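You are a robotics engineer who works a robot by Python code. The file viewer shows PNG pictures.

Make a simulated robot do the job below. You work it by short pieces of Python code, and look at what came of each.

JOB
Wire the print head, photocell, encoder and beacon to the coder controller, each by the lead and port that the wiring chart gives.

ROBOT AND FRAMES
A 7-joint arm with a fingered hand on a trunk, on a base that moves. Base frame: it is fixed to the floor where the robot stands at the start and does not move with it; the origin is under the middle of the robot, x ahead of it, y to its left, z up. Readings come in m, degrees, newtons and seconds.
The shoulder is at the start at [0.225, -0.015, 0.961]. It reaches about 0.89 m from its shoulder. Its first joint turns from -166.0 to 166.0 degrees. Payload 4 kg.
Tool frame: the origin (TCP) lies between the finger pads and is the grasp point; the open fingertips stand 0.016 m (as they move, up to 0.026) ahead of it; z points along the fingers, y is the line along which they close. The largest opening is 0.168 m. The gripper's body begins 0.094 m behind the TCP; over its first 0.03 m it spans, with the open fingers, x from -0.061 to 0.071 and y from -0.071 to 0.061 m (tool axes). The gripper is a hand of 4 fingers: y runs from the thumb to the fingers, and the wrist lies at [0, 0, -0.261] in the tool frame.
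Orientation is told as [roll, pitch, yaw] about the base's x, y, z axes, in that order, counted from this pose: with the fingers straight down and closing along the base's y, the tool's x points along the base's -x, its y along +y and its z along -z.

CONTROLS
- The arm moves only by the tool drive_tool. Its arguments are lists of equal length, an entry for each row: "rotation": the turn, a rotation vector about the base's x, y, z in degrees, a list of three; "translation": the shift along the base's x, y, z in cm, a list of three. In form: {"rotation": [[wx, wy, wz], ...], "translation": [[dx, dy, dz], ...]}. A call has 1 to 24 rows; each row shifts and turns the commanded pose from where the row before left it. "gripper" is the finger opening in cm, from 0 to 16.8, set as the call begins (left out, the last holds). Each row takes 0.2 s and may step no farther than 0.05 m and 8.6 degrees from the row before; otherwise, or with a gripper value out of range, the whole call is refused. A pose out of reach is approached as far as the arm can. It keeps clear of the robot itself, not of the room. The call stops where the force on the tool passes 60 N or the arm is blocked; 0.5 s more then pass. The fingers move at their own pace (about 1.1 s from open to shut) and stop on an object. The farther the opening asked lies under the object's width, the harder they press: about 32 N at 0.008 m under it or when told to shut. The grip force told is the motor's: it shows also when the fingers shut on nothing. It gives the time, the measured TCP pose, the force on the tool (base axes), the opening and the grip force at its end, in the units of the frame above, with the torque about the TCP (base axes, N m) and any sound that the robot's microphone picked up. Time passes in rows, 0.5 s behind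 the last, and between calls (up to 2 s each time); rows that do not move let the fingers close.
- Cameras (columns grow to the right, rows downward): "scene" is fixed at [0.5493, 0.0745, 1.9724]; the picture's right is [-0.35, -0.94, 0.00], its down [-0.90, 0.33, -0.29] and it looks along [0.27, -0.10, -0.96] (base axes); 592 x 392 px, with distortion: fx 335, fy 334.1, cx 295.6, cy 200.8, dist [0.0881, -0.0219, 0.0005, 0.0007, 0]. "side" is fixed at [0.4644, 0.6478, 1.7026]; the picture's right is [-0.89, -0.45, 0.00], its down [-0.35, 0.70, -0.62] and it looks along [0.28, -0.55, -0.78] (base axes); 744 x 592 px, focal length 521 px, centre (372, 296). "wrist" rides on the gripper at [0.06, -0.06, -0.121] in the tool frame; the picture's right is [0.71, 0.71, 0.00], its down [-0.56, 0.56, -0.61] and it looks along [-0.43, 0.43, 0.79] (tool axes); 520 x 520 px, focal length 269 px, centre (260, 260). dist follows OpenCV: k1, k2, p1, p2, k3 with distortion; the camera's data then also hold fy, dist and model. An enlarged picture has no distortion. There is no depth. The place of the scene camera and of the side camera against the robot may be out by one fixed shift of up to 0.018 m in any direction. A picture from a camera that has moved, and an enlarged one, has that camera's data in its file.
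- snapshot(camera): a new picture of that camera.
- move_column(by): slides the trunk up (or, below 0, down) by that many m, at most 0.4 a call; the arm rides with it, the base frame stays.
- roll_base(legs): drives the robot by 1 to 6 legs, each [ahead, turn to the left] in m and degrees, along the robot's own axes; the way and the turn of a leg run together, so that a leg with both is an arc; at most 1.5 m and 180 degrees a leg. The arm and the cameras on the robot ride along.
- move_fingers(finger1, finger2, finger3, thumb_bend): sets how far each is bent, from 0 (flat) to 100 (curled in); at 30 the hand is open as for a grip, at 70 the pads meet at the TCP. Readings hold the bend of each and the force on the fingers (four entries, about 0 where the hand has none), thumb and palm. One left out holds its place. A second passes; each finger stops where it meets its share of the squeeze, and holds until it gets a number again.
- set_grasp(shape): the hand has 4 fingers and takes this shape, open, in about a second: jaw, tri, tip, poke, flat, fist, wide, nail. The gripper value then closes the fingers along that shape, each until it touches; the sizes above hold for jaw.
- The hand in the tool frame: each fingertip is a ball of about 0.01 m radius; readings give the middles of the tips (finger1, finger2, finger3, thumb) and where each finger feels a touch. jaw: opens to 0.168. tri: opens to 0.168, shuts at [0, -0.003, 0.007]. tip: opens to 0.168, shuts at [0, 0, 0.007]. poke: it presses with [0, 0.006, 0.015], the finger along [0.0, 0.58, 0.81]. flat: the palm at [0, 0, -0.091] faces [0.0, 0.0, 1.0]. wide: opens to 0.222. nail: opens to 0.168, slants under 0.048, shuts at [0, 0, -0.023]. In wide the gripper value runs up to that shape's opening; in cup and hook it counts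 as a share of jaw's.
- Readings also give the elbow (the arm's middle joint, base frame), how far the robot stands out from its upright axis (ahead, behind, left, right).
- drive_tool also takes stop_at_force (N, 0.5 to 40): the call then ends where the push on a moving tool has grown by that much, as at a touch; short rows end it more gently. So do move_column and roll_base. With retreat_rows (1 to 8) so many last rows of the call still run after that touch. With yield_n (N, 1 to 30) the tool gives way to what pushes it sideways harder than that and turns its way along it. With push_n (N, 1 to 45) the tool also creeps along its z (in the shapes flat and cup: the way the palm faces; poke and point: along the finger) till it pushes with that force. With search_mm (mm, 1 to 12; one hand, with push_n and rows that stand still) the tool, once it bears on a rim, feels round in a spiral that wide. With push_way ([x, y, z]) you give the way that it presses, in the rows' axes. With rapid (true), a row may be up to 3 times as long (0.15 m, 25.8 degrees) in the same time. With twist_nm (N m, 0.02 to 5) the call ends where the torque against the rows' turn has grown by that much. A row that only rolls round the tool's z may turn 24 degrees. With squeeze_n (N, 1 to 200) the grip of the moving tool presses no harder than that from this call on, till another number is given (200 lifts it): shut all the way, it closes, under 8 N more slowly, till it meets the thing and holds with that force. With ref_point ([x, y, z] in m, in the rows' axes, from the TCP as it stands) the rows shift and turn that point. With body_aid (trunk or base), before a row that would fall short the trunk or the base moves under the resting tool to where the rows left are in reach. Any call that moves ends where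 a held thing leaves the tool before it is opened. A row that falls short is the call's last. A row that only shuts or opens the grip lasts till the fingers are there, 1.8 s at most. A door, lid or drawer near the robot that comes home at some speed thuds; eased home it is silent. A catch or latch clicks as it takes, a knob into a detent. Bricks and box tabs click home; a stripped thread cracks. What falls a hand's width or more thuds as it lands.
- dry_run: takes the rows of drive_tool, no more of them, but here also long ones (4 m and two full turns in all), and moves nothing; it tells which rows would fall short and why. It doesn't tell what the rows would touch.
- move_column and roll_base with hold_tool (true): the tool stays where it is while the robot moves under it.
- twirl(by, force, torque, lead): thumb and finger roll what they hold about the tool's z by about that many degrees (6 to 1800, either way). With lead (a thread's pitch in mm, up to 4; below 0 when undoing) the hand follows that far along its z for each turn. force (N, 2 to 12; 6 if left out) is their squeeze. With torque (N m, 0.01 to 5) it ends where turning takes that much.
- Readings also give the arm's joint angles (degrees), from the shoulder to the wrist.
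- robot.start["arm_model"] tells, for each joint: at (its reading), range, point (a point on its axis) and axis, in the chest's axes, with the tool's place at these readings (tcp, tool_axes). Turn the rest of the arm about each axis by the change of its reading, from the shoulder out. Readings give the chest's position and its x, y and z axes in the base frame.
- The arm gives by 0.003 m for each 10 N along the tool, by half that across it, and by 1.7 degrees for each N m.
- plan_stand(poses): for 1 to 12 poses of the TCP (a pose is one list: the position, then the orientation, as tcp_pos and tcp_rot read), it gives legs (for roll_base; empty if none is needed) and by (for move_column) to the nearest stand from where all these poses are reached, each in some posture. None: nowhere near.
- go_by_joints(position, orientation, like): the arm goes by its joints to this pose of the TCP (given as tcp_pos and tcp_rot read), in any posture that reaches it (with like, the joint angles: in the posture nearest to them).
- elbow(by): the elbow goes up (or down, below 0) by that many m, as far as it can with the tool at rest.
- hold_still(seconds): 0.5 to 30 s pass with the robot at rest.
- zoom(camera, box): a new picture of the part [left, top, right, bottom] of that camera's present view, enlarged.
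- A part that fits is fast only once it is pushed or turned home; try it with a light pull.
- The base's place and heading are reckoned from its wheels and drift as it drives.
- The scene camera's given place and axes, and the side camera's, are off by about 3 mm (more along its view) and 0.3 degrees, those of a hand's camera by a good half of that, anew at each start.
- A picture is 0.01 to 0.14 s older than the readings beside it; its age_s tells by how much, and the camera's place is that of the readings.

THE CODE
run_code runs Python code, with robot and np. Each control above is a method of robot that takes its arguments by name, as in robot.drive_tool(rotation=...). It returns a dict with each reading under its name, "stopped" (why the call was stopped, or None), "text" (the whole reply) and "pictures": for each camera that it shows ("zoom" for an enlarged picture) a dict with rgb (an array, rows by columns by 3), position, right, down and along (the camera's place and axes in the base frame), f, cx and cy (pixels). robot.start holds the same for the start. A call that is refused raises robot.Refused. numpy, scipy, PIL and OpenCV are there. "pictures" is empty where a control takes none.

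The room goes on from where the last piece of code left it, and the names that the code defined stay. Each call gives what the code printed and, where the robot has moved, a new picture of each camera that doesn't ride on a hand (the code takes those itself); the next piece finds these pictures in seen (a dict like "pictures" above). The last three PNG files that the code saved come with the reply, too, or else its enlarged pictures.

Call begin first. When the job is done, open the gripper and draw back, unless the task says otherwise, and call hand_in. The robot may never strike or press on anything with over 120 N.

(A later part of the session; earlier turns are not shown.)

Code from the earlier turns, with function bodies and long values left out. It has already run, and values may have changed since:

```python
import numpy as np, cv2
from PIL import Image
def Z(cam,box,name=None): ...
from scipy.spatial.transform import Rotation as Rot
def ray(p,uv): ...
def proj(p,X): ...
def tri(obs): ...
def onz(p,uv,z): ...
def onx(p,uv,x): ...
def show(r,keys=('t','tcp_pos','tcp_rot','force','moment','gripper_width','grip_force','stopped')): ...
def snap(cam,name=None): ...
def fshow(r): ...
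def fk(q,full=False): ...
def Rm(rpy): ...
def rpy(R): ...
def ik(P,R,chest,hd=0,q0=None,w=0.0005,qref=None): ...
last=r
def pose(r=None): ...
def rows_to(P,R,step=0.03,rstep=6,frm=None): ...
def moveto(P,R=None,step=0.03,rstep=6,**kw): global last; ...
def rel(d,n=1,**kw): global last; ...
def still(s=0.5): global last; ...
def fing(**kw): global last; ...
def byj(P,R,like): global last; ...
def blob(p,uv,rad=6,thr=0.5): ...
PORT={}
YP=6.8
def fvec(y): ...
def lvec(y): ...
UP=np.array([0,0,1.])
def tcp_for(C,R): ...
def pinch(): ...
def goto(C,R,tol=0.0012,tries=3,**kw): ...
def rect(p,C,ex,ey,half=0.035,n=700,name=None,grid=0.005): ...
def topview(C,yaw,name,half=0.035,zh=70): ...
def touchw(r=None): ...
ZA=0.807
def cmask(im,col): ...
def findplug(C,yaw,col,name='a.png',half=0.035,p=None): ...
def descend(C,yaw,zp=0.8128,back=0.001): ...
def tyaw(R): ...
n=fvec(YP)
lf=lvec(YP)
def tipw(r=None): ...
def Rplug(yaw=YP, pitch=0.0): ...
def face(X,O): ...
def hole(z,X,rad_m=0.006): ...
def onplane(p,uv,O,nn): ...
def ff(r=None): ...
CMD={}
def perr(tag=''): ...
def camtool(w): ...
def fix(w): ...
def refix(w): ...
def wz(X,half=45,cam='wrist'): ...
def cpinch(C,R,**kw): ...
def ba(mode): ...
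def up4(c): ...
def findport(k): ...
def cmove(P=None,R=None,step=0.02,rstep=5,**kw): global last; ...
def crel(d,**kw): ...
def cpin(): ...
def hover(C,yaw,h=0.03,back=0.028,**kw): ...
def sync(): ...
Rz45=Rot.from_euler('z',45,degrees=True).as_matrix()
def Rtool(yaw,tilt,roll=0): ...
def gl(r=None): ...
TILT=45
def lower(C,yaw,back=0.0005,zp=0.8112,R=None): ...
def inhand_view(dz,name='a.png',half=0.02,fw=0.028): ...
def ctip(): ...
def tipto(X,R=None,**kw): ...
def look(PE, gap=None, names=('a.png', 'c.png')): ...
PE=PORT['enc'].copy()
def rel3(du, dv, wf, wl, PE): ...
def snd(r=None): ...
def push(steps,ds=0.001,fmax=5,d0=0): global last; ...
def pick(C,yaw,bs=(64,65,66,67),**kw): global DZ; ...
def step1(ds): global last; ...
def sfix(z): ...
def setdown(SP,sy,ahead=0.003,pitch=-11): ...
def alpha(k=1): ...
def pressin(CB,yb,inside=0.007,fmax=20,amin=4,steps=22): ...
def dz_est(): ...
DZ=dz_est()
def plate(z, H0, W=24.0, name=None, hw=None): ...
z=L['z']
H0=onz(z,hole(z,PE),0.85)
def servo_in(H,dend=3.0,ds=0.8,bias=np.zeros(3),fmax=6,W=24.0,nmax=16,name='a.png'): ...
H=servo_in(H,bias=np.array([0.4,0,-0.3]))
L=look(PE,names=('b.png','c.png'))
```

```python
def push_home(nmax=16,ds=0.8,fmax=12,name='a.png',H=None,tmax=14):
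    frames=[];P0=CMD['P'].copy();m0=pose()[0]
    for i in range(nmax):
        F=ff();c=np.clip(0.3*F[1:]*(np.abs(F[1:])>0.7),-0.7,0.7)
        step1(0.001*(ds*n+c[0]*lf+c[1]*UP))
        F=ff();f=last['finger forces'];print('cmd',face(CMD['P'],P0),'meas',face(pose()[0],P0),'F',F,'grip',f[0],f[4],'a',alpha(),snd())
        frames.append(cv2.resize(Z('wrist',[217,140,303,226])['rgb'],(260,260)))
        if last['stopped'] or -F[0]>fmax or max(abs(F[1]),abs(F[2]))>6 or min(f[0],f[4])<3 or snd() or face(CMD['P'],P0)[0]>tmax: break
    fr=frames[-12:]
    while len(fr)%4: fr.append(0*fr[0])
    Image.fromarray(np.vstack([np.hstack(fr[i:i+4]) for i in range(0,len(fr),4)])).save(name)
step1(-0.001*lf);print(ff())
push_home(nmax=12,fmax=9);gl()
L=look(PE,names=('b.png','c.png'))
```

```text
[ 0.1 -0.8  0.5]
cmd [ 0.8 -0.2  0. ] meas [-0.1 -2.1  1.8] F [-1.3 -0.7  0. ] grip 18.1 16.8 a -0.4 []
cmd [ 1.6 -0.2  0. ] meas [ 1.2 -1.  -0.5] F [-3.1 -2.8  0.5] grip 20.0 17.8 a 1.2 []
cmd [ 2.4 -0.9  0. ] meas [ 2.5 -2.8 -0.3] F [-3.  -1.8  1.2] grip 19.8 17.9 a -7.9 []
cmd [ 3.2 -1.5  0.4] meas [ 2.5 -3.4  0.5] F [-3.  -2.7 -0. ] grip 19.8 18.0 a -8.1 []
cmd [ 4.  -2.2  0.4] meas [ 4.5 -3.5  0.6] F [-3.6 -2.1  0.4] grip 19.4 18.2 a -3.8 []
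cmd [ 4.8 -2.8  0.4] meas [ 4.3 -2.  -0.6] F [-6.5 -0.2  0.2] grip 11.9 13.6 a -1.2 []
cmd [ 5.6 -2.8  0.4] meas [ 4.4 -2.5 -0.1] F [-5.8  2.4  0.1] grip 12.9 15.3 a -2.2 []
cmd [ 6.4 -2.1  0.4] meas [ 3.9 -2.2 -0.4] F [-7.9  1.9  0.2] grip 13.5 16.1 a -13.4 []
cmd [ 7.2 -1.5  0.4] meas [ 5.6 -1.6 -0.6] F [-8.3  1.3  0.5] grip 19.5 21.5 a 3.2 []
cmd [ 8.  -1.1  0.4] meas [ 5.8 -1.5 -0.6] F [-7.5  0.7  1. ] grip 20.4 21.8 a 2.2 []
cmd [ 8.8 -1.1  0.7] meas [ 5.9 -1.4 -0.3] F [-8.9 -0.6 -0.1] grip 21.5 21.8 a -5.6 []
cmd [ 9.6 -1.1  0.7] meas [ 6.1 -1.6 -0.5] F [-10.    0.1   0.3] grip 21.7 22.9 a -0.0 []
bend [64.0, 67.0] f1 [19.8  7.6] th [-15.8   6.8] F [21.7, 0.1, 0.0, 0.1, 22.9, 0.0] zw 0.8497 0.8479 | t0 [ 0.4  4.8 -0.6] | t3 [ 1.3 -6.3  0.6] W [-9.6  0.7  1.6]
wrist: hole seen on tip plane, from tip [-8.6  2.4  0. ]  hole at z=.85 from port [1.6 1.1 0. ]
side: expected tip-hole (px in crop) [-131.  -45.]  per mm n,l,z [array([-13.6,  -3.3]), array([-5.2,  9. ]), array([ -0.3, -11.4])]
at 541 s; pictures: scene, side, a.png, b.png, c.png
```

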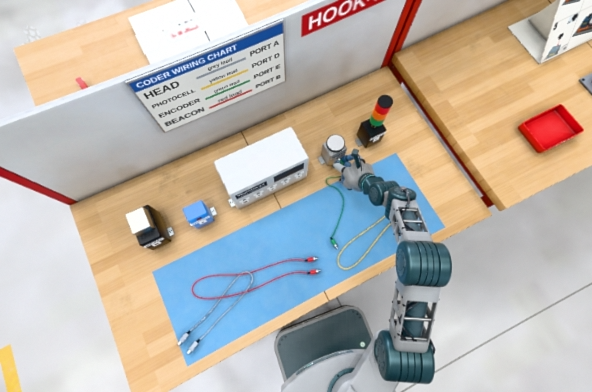

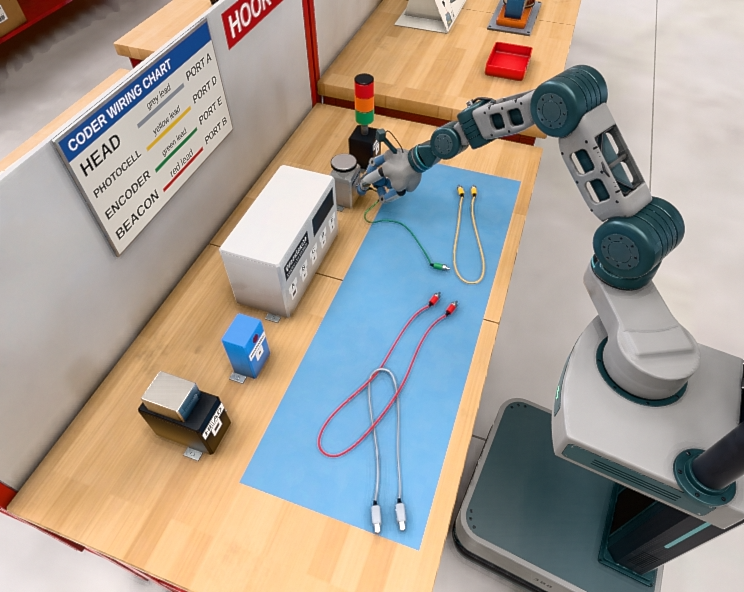

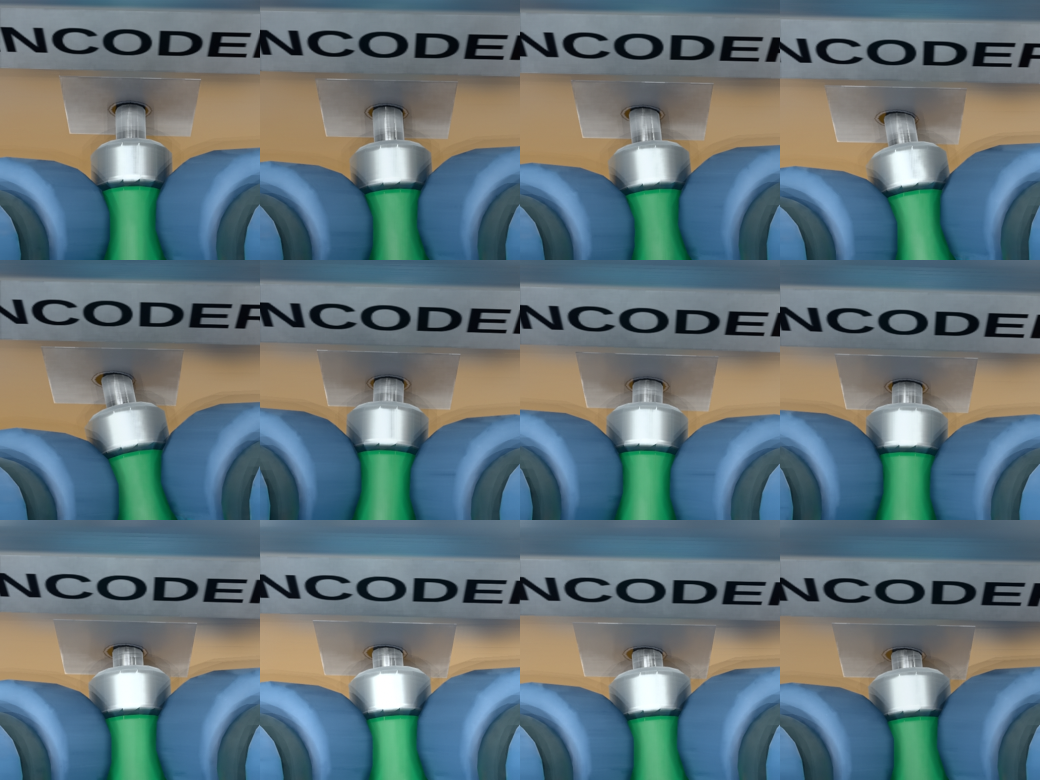

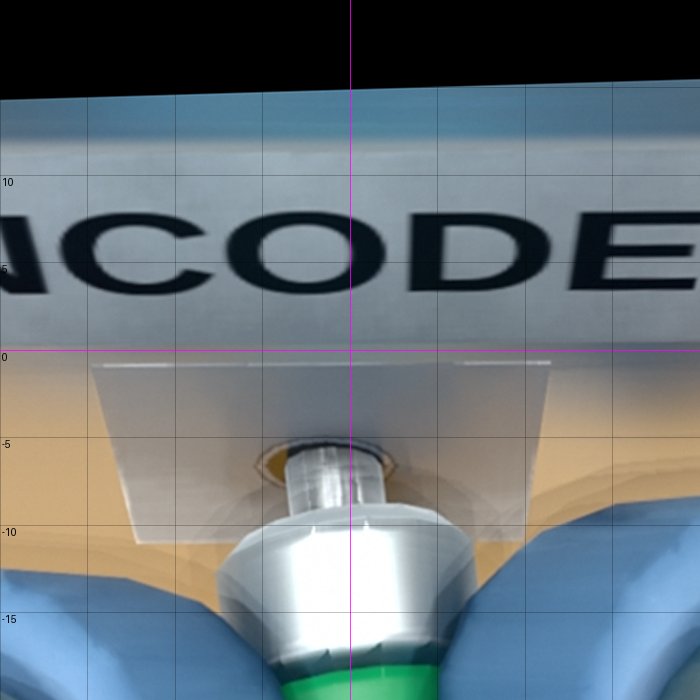

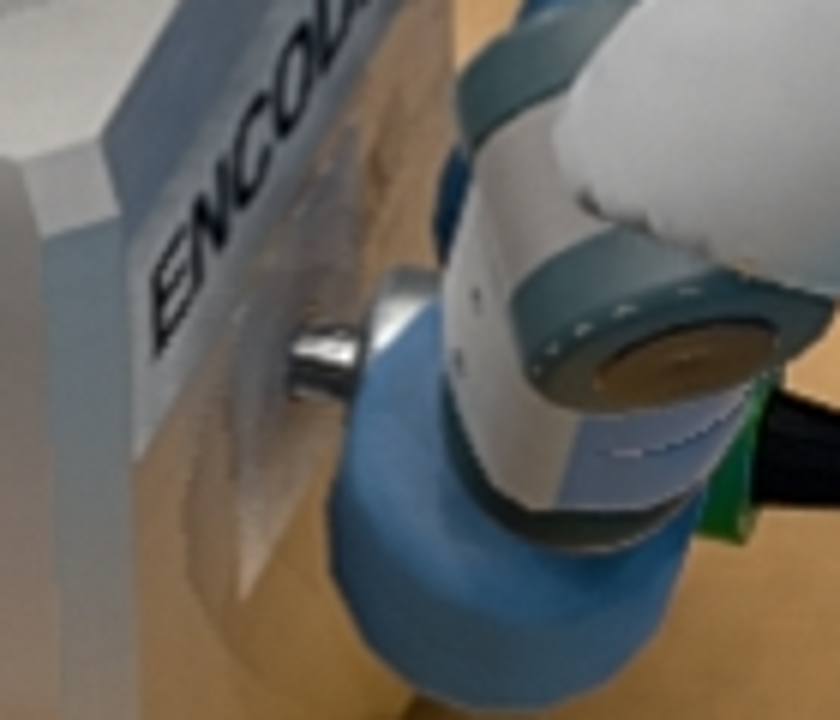

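```python
P0=CMD['P'].copy();frames=[]
def logst():
    F=ff();f=last['finger forces'];print('cmd',face(CMD['P'],P0),'meas',face(pose()[0],P0),'F',F,'grip',f[0],f[4],'a',alpha(),snd())
    frames.append(cv2.resize(Z('wrist',[217,140,303,226])['rgb'],(260,260)));return F
def sheet(name='a.png'):
    fr=frames[-12:]
    while len(fr)%4: fr.append(0*fr[0])
    Image.fromarray(np.vstack([np.hstack(fr[i:i+4]) for i in range(0,len(fr),4)])).save(name)
for i in range(2):
    step1(0.0007*lf-0.0007*UP);logst()
for i in range(8):
    step1(0.0008*n);F=logst()
    if -F[0]>15 or snd() or last['stopped'] or max(abs(F[1]),abs(F[2]))>5: break
sheet();gl()
L=look(PE,names=('b.png','c.png'))
```

```text
cmd [ 0.   0.7 -0.7] meas [-3.5 -0.5 -1.2] F [-10.6  -0.1   0.9] grip 22.1 23.4 a -1.7 []
cmd [ 0.   1.4 -1.4] meas [-2.5 -0.3 -0.7] F [-11.5  -0.7   2.3] grip 23.0 23.6 a 0.7 []
cmd [ 0.8  1.4 -1.4] meas [-2.5 -0.3 -0.6] F [-11.6  -1.    1.4] grip 23.0 23.6 a 1.5 []
cmd [ 1.6  1.4 -1.4] meas [-2.3 -1.3 -0.4] F [-13.3  -0.3   1.1] grip 19.0 18.8 a -7.2 []
cmd [ 2.4  1.4 -1.4] meas [-0.1  1.  -0.9] F [-10.7  -1.3   0.7] grip 18.3 17.4 a -8.0 ['heard: snap']
bend [65.0, 67.0] f1 [19.  8.] th [-17.7   7.5] F [18.3, 0.0, 0.1, 0.0, 17.4, 0.0] zw 0.8489 0.8486 | t0 [0.1 6.3 1.6] | t3 [ 0.1 -5.9  0.1] W [-10.1   0.2   1.4]
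no hole min() iterable argument is empty
side: expected tip-hole (px in crop) [-170.  -25.]  per mm n,l,z [array([-13.6,  -3.3]), array([-5.2,  9. ]), array([ -0.3, -11.4])]
at 546 s; pictures: scene, side, a.png, b.png, c.png
```

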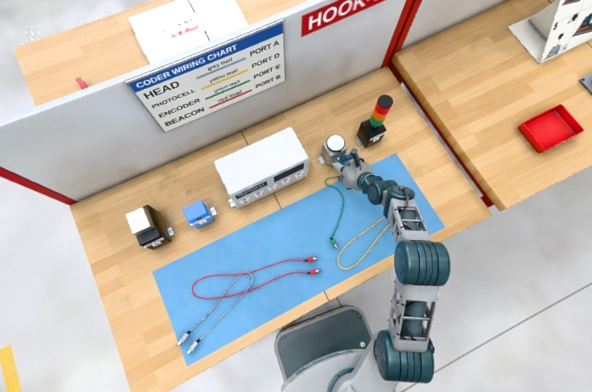

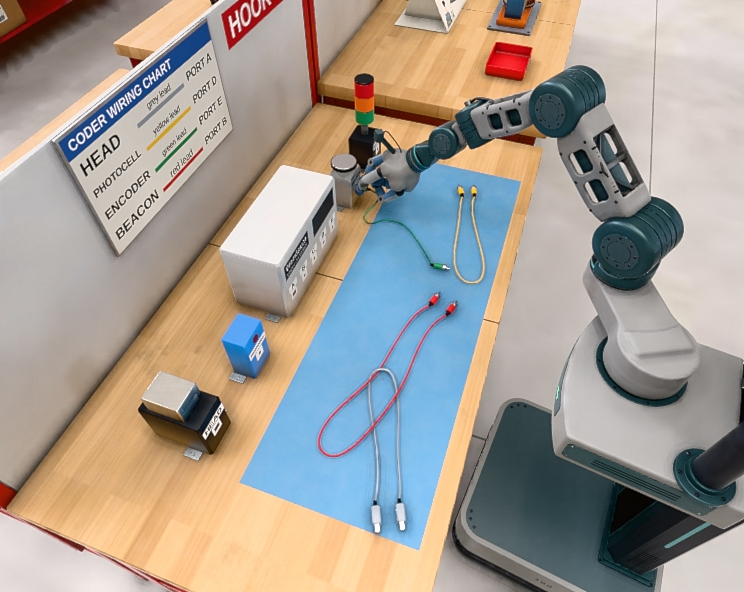

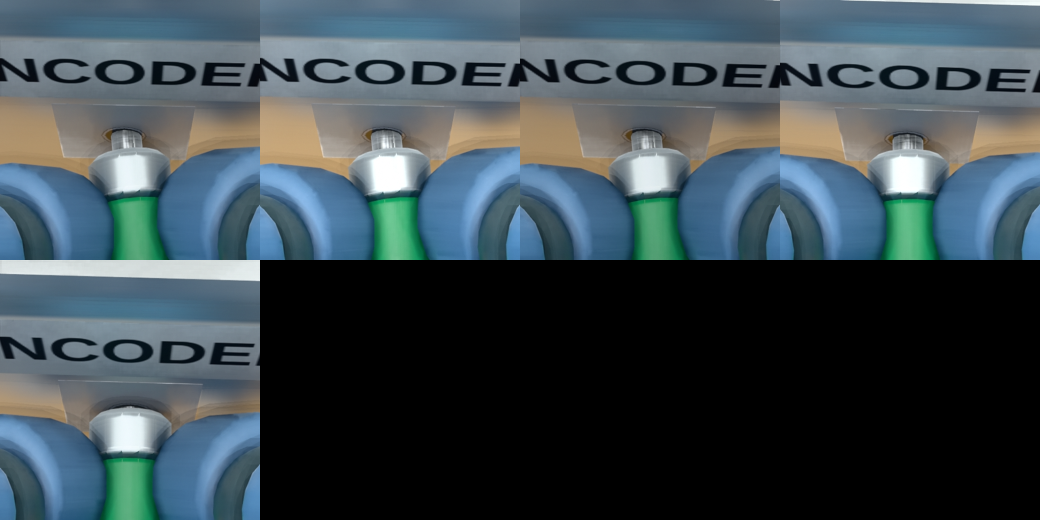

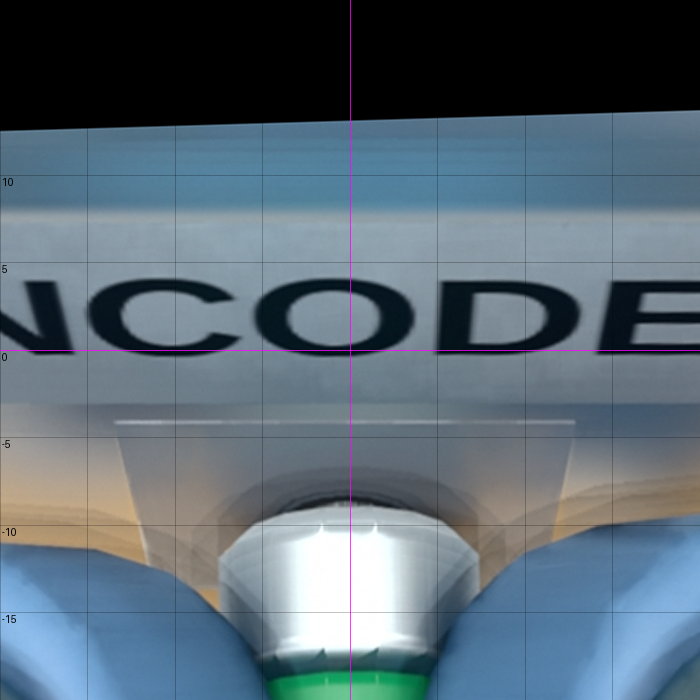

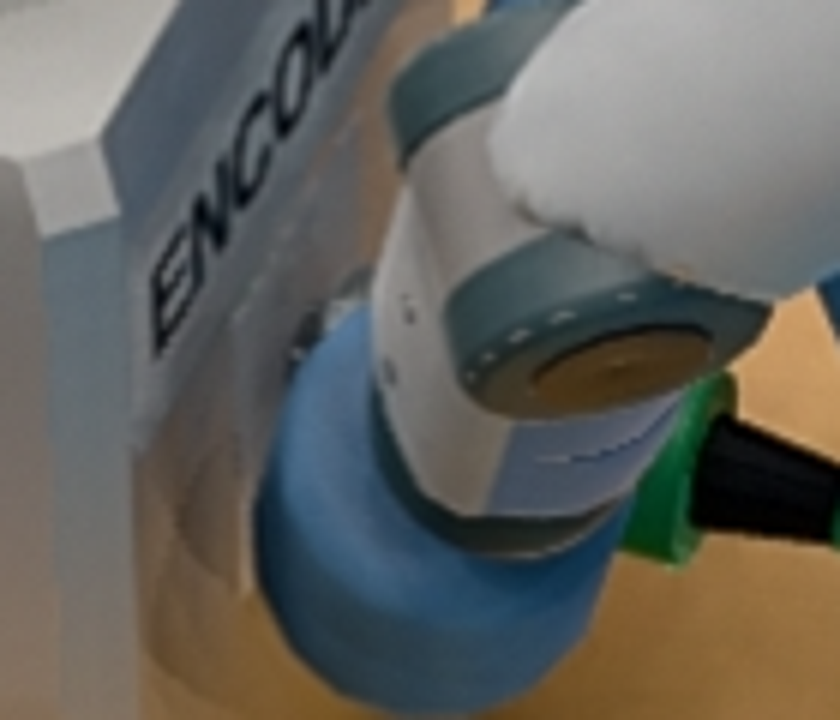

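```python
frames=[]
for i in range(6):
    step1(0.0007*n);F=logst()
    if -F[0]>16 or last['stopped'] or max(abs(F[1]),abs(F[2]))>5: break
sheet();gl()
L=look(PE,names=('b.png','c.png'))
```

```text
cmd [ 3.1  1.4 -1.4] meas [ 0.1  1.2 -0.8] F [-9.1 -1.3  0.8] grip 18.2 17.1 a -3.0 []
cmd [ 3.8  1.4 -1.4] meas [ 0.8 -0.3 -2.1] F [-9.6 -0.9  1.4] grip 17.9 16.9 a -3.3 []
cmd [ 4.5  1.4 -1.4] meas [ 1.1 -0.3 -1.9] F [-10.8  -1.3   2.1] grip 18.9 17.8 a -6.9 []
cmd [ 5.2  1.4 -1.4] meas [ 1.1 -0.3 -1.9] F [-11.5  -1.3   1.5] grip 18.8 17.8 a -1.7 []
cmd [ 5.9  1.4 -1.4] meas [ 1.1 -0.3 -1.8] F [-11.6  -1.    1.5] grip 19.0 17.9 a -5.0 []
cmd [ 6.6  1.4 -1.4] meas [1.8 0.5 0.3] F [-13.3  -0.2   1.8] grip 19.4 19.2 a 0.2 []
bend [65.0, 67.0] f1 [19.  8.] th [-17.8   7.8] F [19.4, 0.1, 0.1, 0.0, 19.2, 0.0] zw 0.8500 0.8499 | t0 [0.1 7.8 0.9] | t3 [ 0.1 -5.7 -0.9] W [-14.1   0.2   2.1]
no hole min() iterable argument is empty
side: expected tip-hole (px in crop) [-227.  -38.]  per mm n,l,z [array([-13.6,  -3.3]), array([-5.2,  9. ]), array([ -0.3, -11.4])]
at 551 s; pictures: scene, side, a.png, b.png, c.png
```

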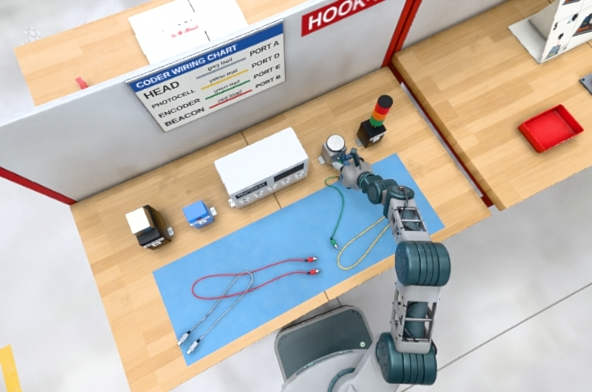

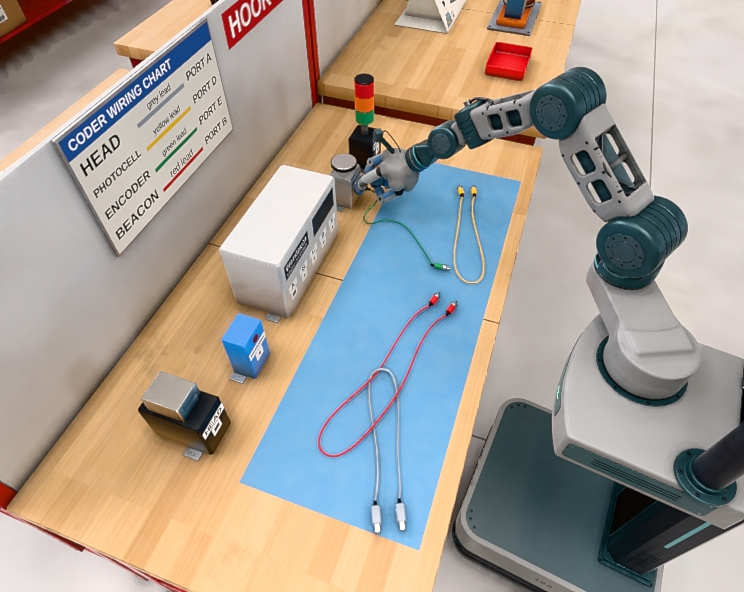

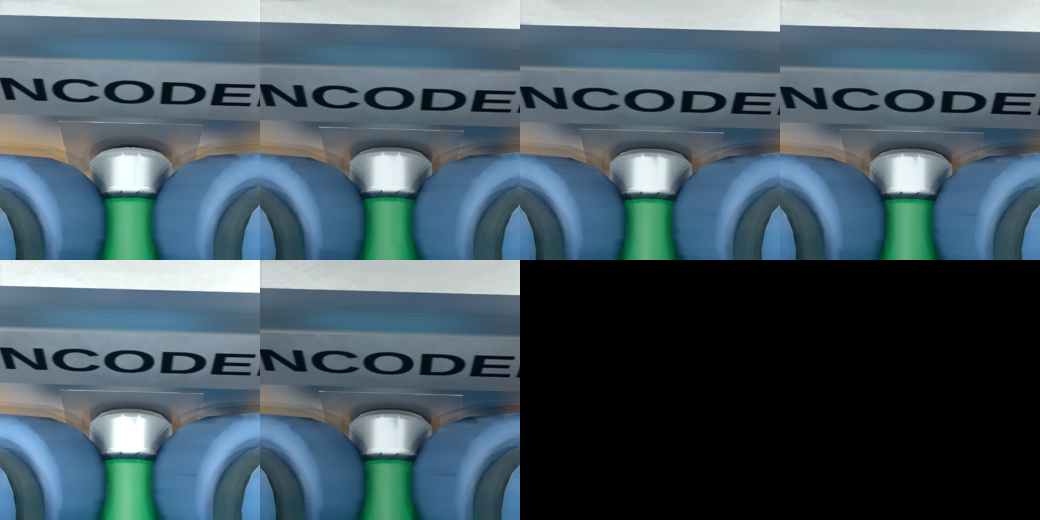

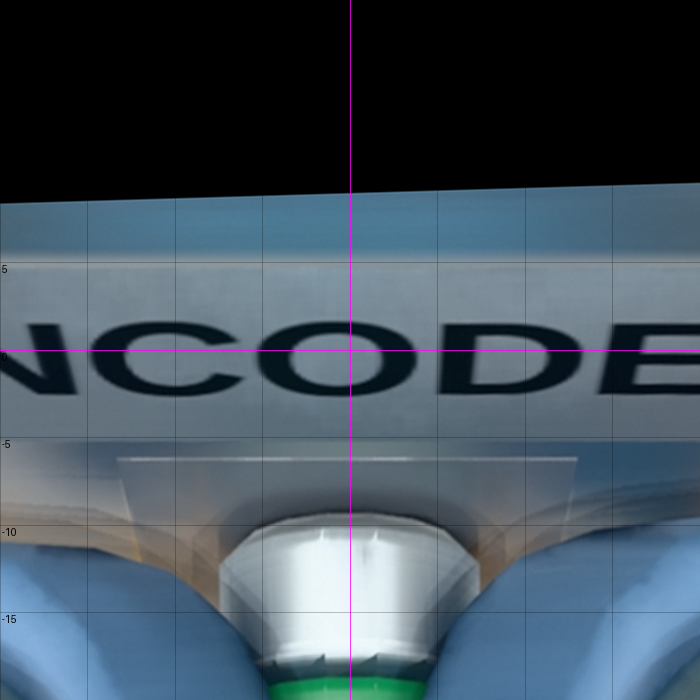

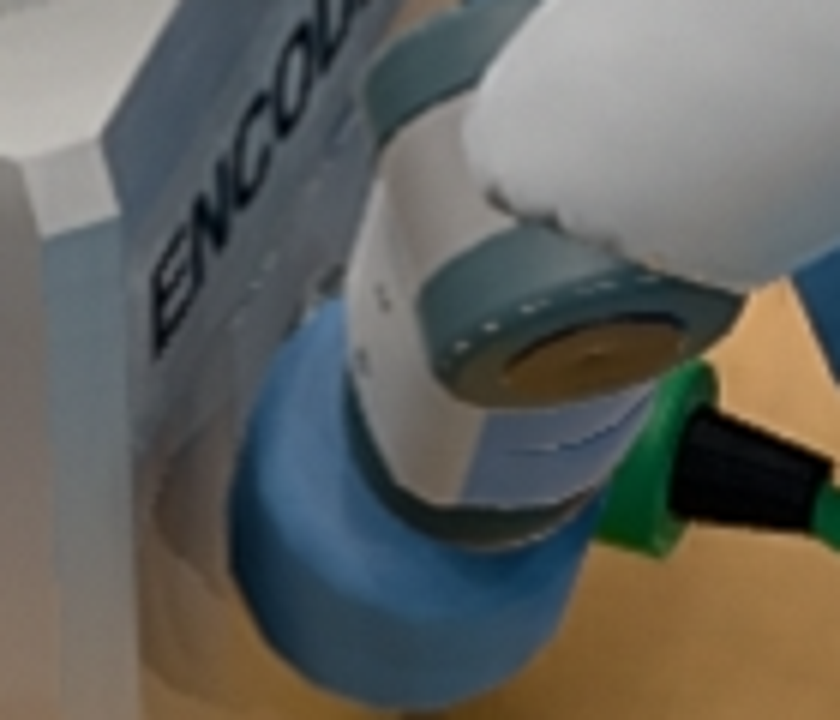

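```python
def gapview(PE,name=None):
    z=wz(PE,43);im=rect(z,PE,-lf,n,half=0.0125,name=name);return im
frames=[]
for i in range(5):
    step1(0.0007*n);F=logst()
    if -F[0]>17 or last['stopped'] or max(abs(F[1]),abs(F[2]))>5: break
gapview(PE,'a.png')
for i in range(16):
    F=ff();c=np.clip(0.3*F[1:]*(np.abs(F[1:])>0.7),-0.7,0.7)
    step1(-(0.0015 if F[0]<-3 else 0.0007)*n+0.001*(c[0]*lf+c[1]*UP));F=logst()
    if F[0]>2.0 or last['stopped']: break
gapview(PE,'b.png')
step1(0.001*n);logst()
fing(finger1=62,thumb_bend=62);gl()
gapview(PE,'c.png')
```

```text
cmd [ 7.3  1.4 -1.4] meas [1.9 0.7 0.5] F [-14.6  -0.8   2.1] grip 20.3 19.5 a -8.9 []
cmd [ 8.   1.4 -1.4] meas [2.2 0.7 0.3] F [-16.4  -0.3   3. ] grip 21.3 21.2 a 9.1 []
cmd [ 8.7  1.4 -1.4] meas [2.2 0.9 0.8] F [-18.9   1.    4. ] grip 23.8 24.9 a 5.7 []
cmd [ 7.2  1.7 -0.7] meas [ 0.3  0.6 -1. ] F [-17.3   0.2   3.5] grip 23.8 24.8 a 6.6 []
cmd [5.7 1.7 0. ] meas [-0.1  0.7 -0.7] F [-12.   -0.9   1.6] grip 22.6 21.8 a 5.5 []
cmd [4.2 1.4 0.5] meas [1.7 0.2 1.8] F [-8.4 -0.3 -0.2] grip 20.7 20.4 a 5.9 []
cmd [2.7 1.4 0.5] meas [1.5 0.3 1.9] F [-6.5 -1.  -0.7] grip 19.7 18.8 a 9.1 []
cmd [1.2 1.1 0.5] meas [1.3 0.4 2. ] F [-4.1 -1.8 -1. ] grip 19.2 17.5 a 6.7 []
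cmd [-0.3  0.6  0.2] meas [-0.1  0.1  1.1] F [-1.2 -1.2 -0.3] grip 17.1 15.9 a 6.5 []
cmd [-1.   0.2  0.2] meas [-0.2  0.3  1.1] F [ 0.2 -2.5 -0.4] grip 16.9 14.4 a 1.5 []
cmd [-1.7 -0.5  0.2] meas [-0.3  0.3  1.1] F [ 1.1 -2.  -0.3] grip 16.4 14.0 a 5.8 []
cmd [-2.4 -1.1  0.2] meas [-0.6 -0.   0.6] F [ 2.5 -0.5  1.2] grip 14.7 14.1 a 2.8 []
cmd [-1.4 -1.1  0.2] meas [-0.6 -0.3  0.7] F [1.1 0.6 1. ] grip 13.9 15.0 a 4.7 []
bend [62.0, 61.0] f1 [26.   6.6] th [-28.    7.6] F [0.1, 0.1, 0.0, 0.1, 0.0, 0.1] zw 0.8545 0.8544 W [ 0.5  0.7 -0.8]
at 564 s; pictures: scene, side, a.png, b.png, c.png
```

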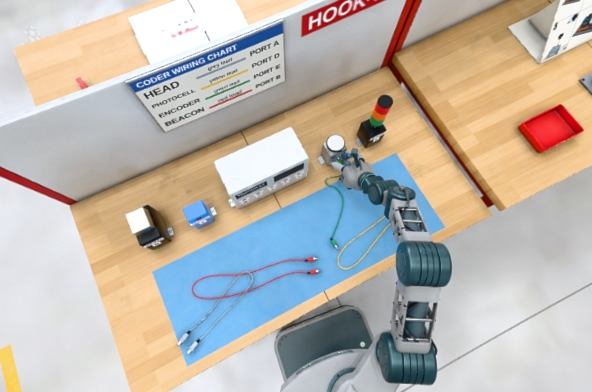

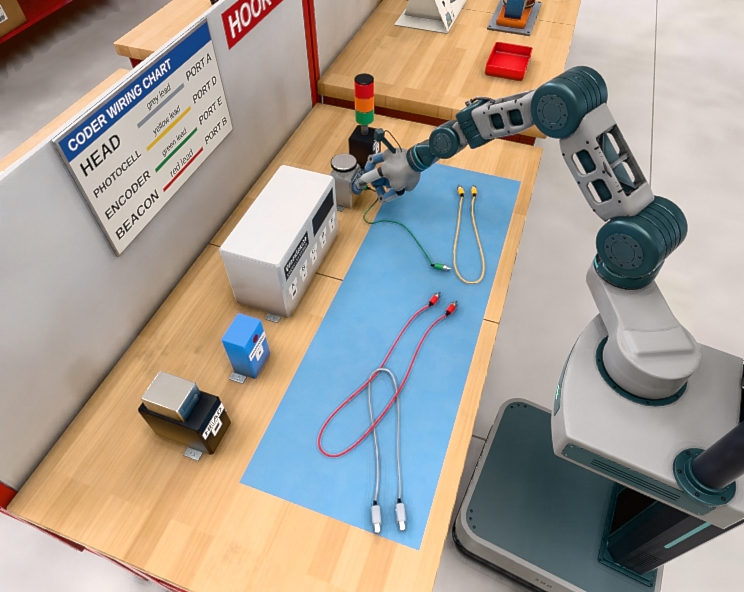

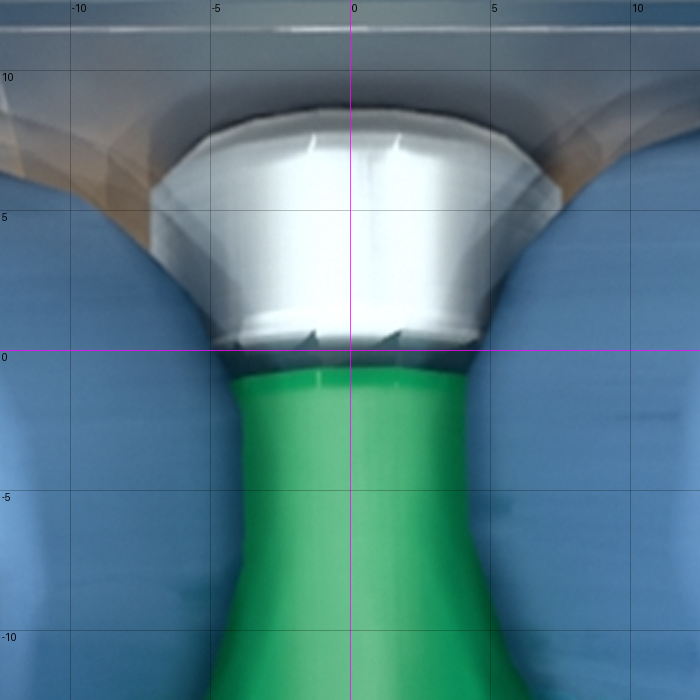

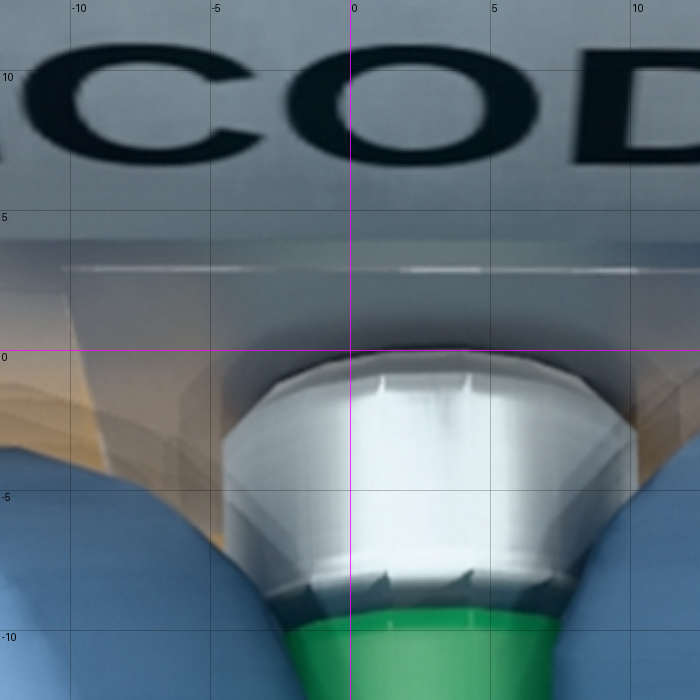

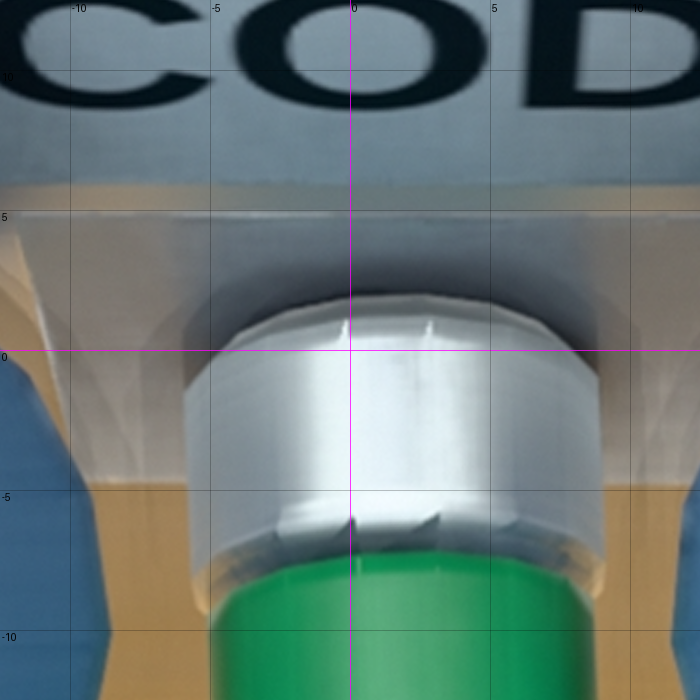

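```python
crel(-0.006*n+[0,0,0.012],step=0.004);crel(-0.03*n+[0,0,0.05],step=0.012)
cpinch([0.83,-0.28,0.96],Rtool(YP,45),step=0.02)
zs=sfix(Z('side',[335,160,515,320],'c.png'))
zz=wz(PORT['enc'],30,'side');Image.fromarray(zz['rgb']).save('b.png')
def iks(C,yaw,tilt=None,chest=None,N=10,roll=0):
    R=Rtool(yaw,tilt or TILT,roll);P=tcp_for(C,R);out=[];rng=np.random.default_rng(0)
    ch=np.array(last['chest position']) if chest is None else np.array(chest)
    for k in range(N):
        q0=np.array(last['joint angles']) if k==0 else np.array([rng.uniform(-80,80),rng.uniform(-90,90),30,100,0,20,rng.uniform(-160,160)])
        q,e=ik(P,R,ch,0,q0)
        if e<0.001 and not any(np.abs(q-o).max()<30 for o in out): out.append(q)
    return [np.round(q) for q in out]
for y in (150,170,190,210): print(y,iks([0.65,-0.13,0.812],y))
```

```text
150 [array([ 16.,  13.,  55.,  81., -32.,  89., -12.])]
170 [array([ 29., -19.,  54.,  81.,   3.,  90., -48.])]
190 [array([  15.,  -17.,   59.,   79.,   63.,   84., -114.])]
210 [array([  11.,  -20.,   52.,   93.,   54.,   71., -112.])]
at 568 s; pictures: scene, side, c.png, b.png
```

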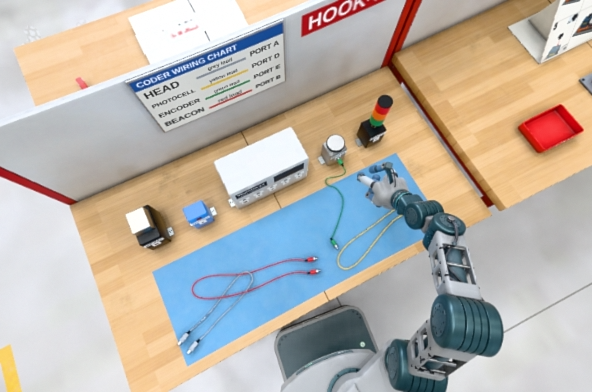

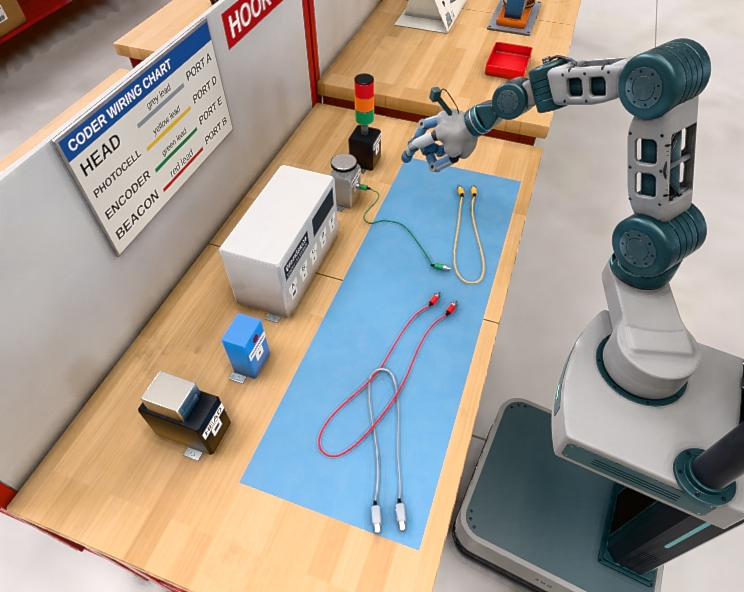

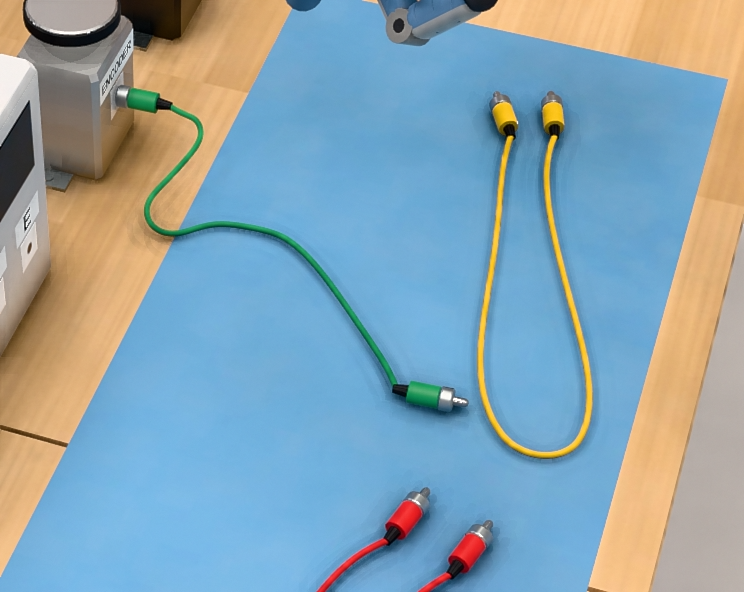

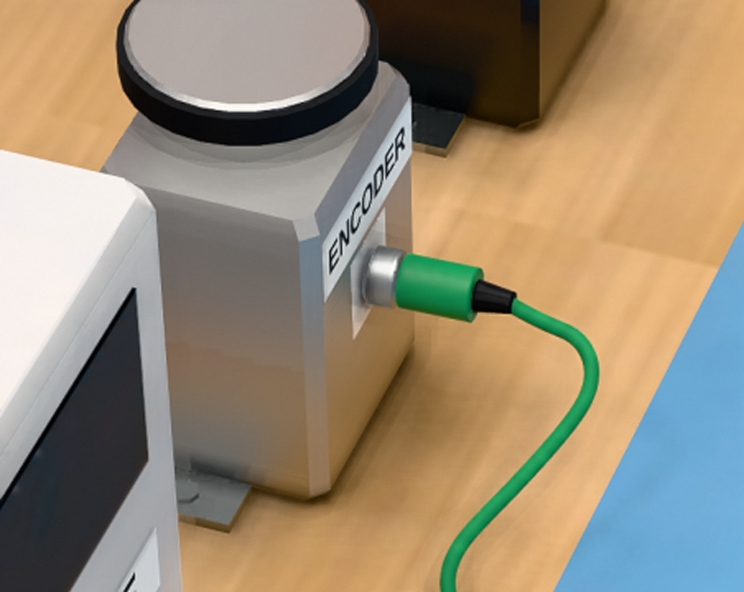

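```python
A=onz(zs,(392,389),ZA);B=onz(zs,(468,403),ZA);d=B-A;yaw=np.degrees(np.arctan2(d[1],d[0]))%360;C=A+0.02*fvec(yaw);print(C,yaw)
def pathposes(wps,step=0.025,rstep=6):
    out=[]
    for a,b in zip(wps[:-1],wps[1:]):
        k=max(1,int(np.ceil(max(np.linalg.norm(np.array(b[0])-a[0])/step,np.hypot(b[1]-a[1],b[2]-a[2])/rstep))))
        for i in range(1,k+1):
            s=i/k;R=Rtool(a[1]+s*(b[1]-a[1]),a[2]+s*(b[2]-a[2]));out.append((tcp_for(np.array(a[0])+s*(np.array(b[0])-a[0]),R),R))
    return out
def torows(poses):
    p,R=CMD['P'],CMD['R'];ro=[];tr=[]
    for P,Q in poses:
        ro.append(list(map(float,np.degrees(Rot.from_matrix(Q@R.T).as_rotvec()))));tr.append(list(map(float,100*(P-p))));p,R=P,Q
    return ro,tr
def here(near=0):
    R=CMD['R']@Rz45.T;y=np.degrees(np.arctan2(R[0,1],-R[1,1]))
    y=np.degrees(np.arctan2(R[1,0]+R[1,2],R[0,0]+R[0,2]));t=np.degrees(np.arctan2(R[2,0],-R[2,2]))
    y=near+(y-near+180)%360-180
    return (cpin(),y,t)
def dry(wps):
    ps=pathposes(wps);idx=np.unique(np.linspace(0,len(ps)-1,min(24,len(ps))).astype(int))
    ro,tr=torows([ps[i] for i in idx]);r=robot.dry_run(rotation=ro,translation=tr);print(r['text']);return r
def follow(wps,step=0.025,rstep=6,**kw):
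    global last
    ps=pathposes(wps,step,rstep)
    for i in range(0,len(ps),24):
        ro,tr=torows(ps[i:i+24]);last=robot.drive_tool(rotation=ro,translation=tr,**kw)
        if last['stopped']: print('STOP',last['stopped']);CMD['P'],CMD['R']=pose();return False
        CMD['P'],CMD['R']=ps[i:i+24][-1]
    print(last['joint angles']);return True
hv=C+[0,0,0.05]-0.02*fvec(yaw)
wps=[here(),([0.74,-0.16,0.93],60,20),([0.69,-0.12,0.90],130,10),(hv+[0,0,0.02],yaw,10),(hv,yaw,45),(C+[0,0,0.005],yaw,45)]
r=dry(wps)
```

```text
[ 0.6812 -0.1257  0.807 ] 192.73986278177932
every row is in reach
fingertips at the last pose, as now bent (base frame): [[0.675, -0.108, 0.815], [0.728, -0.133, 0.86], [0.707, -0.108, 0.837], [0.683, -0.145, 0.817]]
at 568 s; pictures: scene, side
```

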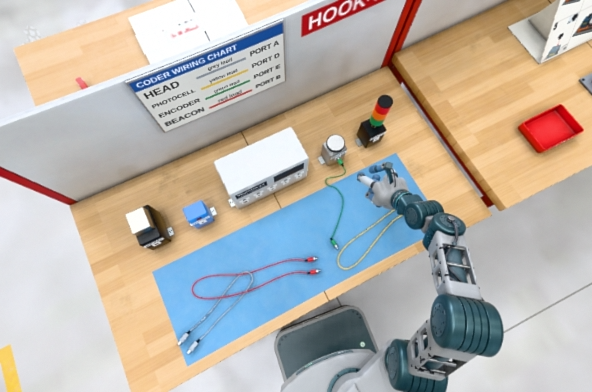

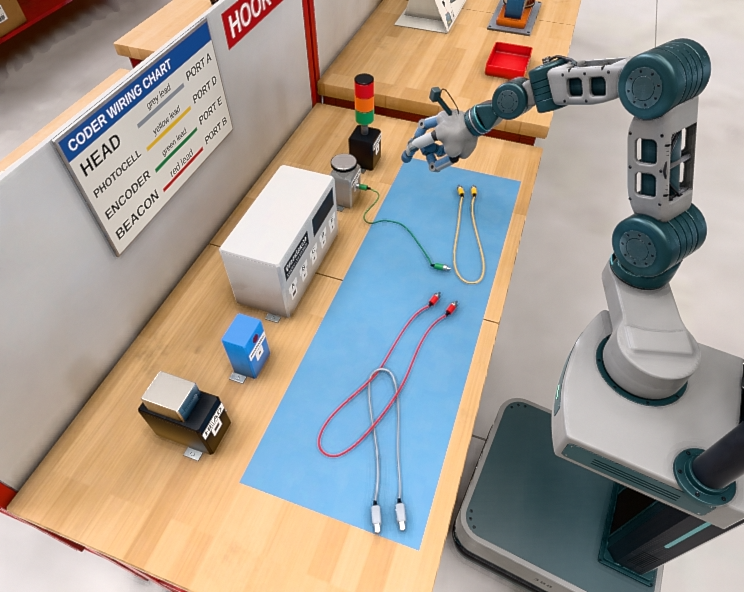

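```python
hv=C+[0,0,0.04]-0.012*fvec(yaw)
follow([here(),([0.74,-0.16,0.93],60,20),([0.69,-0.12,0.90],130,10),(hv+[0,0,0.02],yaw,10),(hv,yaw,34)])
cmove();perr()
C,yaw=findplug(C,yaw,'g');print(C,yaw)
```

```text
[23.9, -29.0, 48.9, 77.8, 53.0, 84.8, -104.3]
 err [ 0.9  0.1 -0.8] rot [-0.1 -0.3  0.1]
width 0.0137 len 0.0207 off [0.0009 0.0006] dyaw -3.5
[ 0.6804 -0.1249  0.807 ] 189.23986278177932
at 577 s; pictures: scene, side, a.png
```

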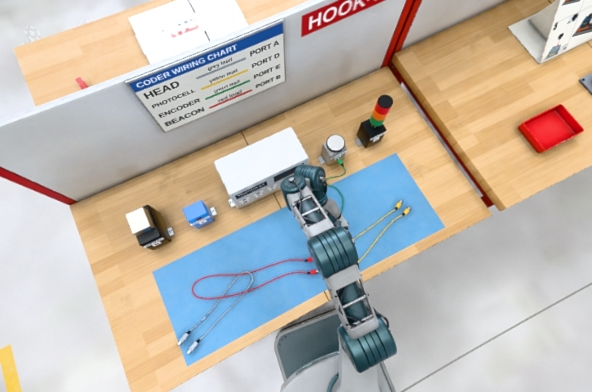

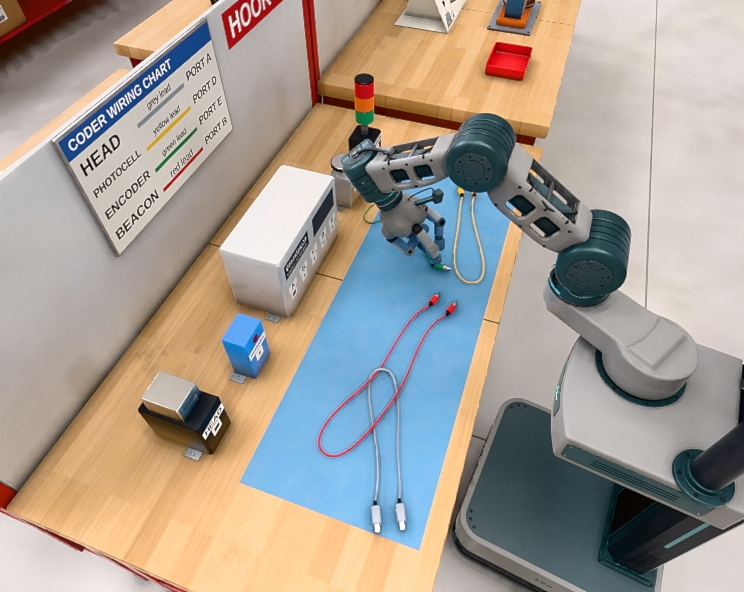

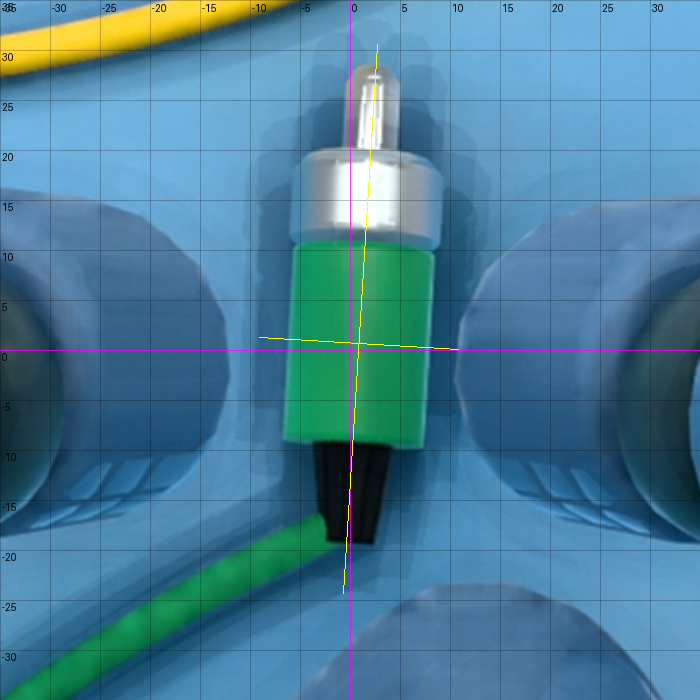

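```python
lower(C,yaw,back=0.0,zp=0.8114,R=Rtool(yaw,36))
for b in (64,65,66): fing(finger1=b,thumb_bend=b);gl()
crel([0,0,0.006],step=0.003);gl();print(alpha(2))
h=here(yaw)
ok=follow([h,([0.70,-0.115,h[0][2]+0.003],120,30),([0.77,-0.09,h[0][2]+0.003],30,36)],step=0.012,rstep=4);gl()
if ok:
    crel([0,0,-0.006],step=0.002);gl();fing(finger1=62,thumb_bend=62);crel([0,0,0.015],step=0.005)
    C=np.array([0.77,-0.09,ZA]);yaw=30
    hover(C,yaw,h=0.03,back=0.02);C,yaw=findplug(C,yaw,'g');print(C,yaw)
```

```text
offset [0.8 0.1 0.1] [0.5 0.5 0.7]
bend [62.0, 61.0] f1 [26.   6.6] th [-27.9   6.1] F [0.0, 0.1, 0.1, 0.0, 0.1, 0.1] zw 0.8140 0.8152 W [0.  0.8 0.1]
bend [64.0, 64.0] f1 [21.5  7.2] th [-22.2   6.3] F [0.0, 0.1, 0.0, 0.0, 0.0, 0.0] zw 0.8115 0.8128 W [ 0.8 -0.  -0.4]
bend [65.0, 66.0] f1 [20.9  7. ] th [-20.    6.9] F [2.7, 0.0, 0.0, 0.0, 3.2, 0.1] zw 0.8122 0.8118 | t0 [-0.5  8.  -2. ] | t3 [ 0.5 -7.4 -2. ] W [0.6 0.9 2.3]
bend [65.0, 66.0] f1 [19.6  8.3] th [-17.8   6.5] F [9.1, 0.0, 0.1, 0.0, 9.2, 0.0] zw 0.8117 0.8126 | t0 [ 0.4  7.7 -2.5] | t3 [ 1.6 -6.1 -2. ] W [0.7 0.5 3.5]
bend [66.0, 66.0] f1 [17.7  7.3] th [-19.1   6.8] F [5.1, 0.0, 0.0, 0.0, 4.7, 0.0] zw 0.8156 0.8170 | t0 [ 0.7  6.1 -1.5] | t3 [ 0.  -6.3 -4.3] W [-1.2 -0.   0.3]
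25.1
[0.2, 48.6, 23.6, 135.7, -35.9, 10.2, 66.1]
bend [66.0, 65.0] f1 [19.2  5.8] th [-16.9   4.4] F [3.7, 0.0, 0.1, 0.0, 3.8, 0.1] zw 0.8218 0.8220 | t0 [-0.3  7.1 -3.9] | t3 [ 1.9 -6.7 -3.4] W [-0.2  0.1  0.4]
bend [66.0, 65.0] f1 [19.2  5.8] th [-16.9   4.4] F [4.0, 0.0, 0.0, 0.0, 4.1, 0.0] zw 0.8154 0.8156 | t0 [-0.5  6.9 -3.4] | t3 [ 1.5 -6.4 -3.5] W [-0.7 -1.3  0.3]
width 0.0137 len 0.0217 off [ 0.0013 -0.0012] dyaw 17.8
[ 0.7696 -0.0917  0.807 ] 47.75
at 601 s; pictures: scene, side, a.png
```

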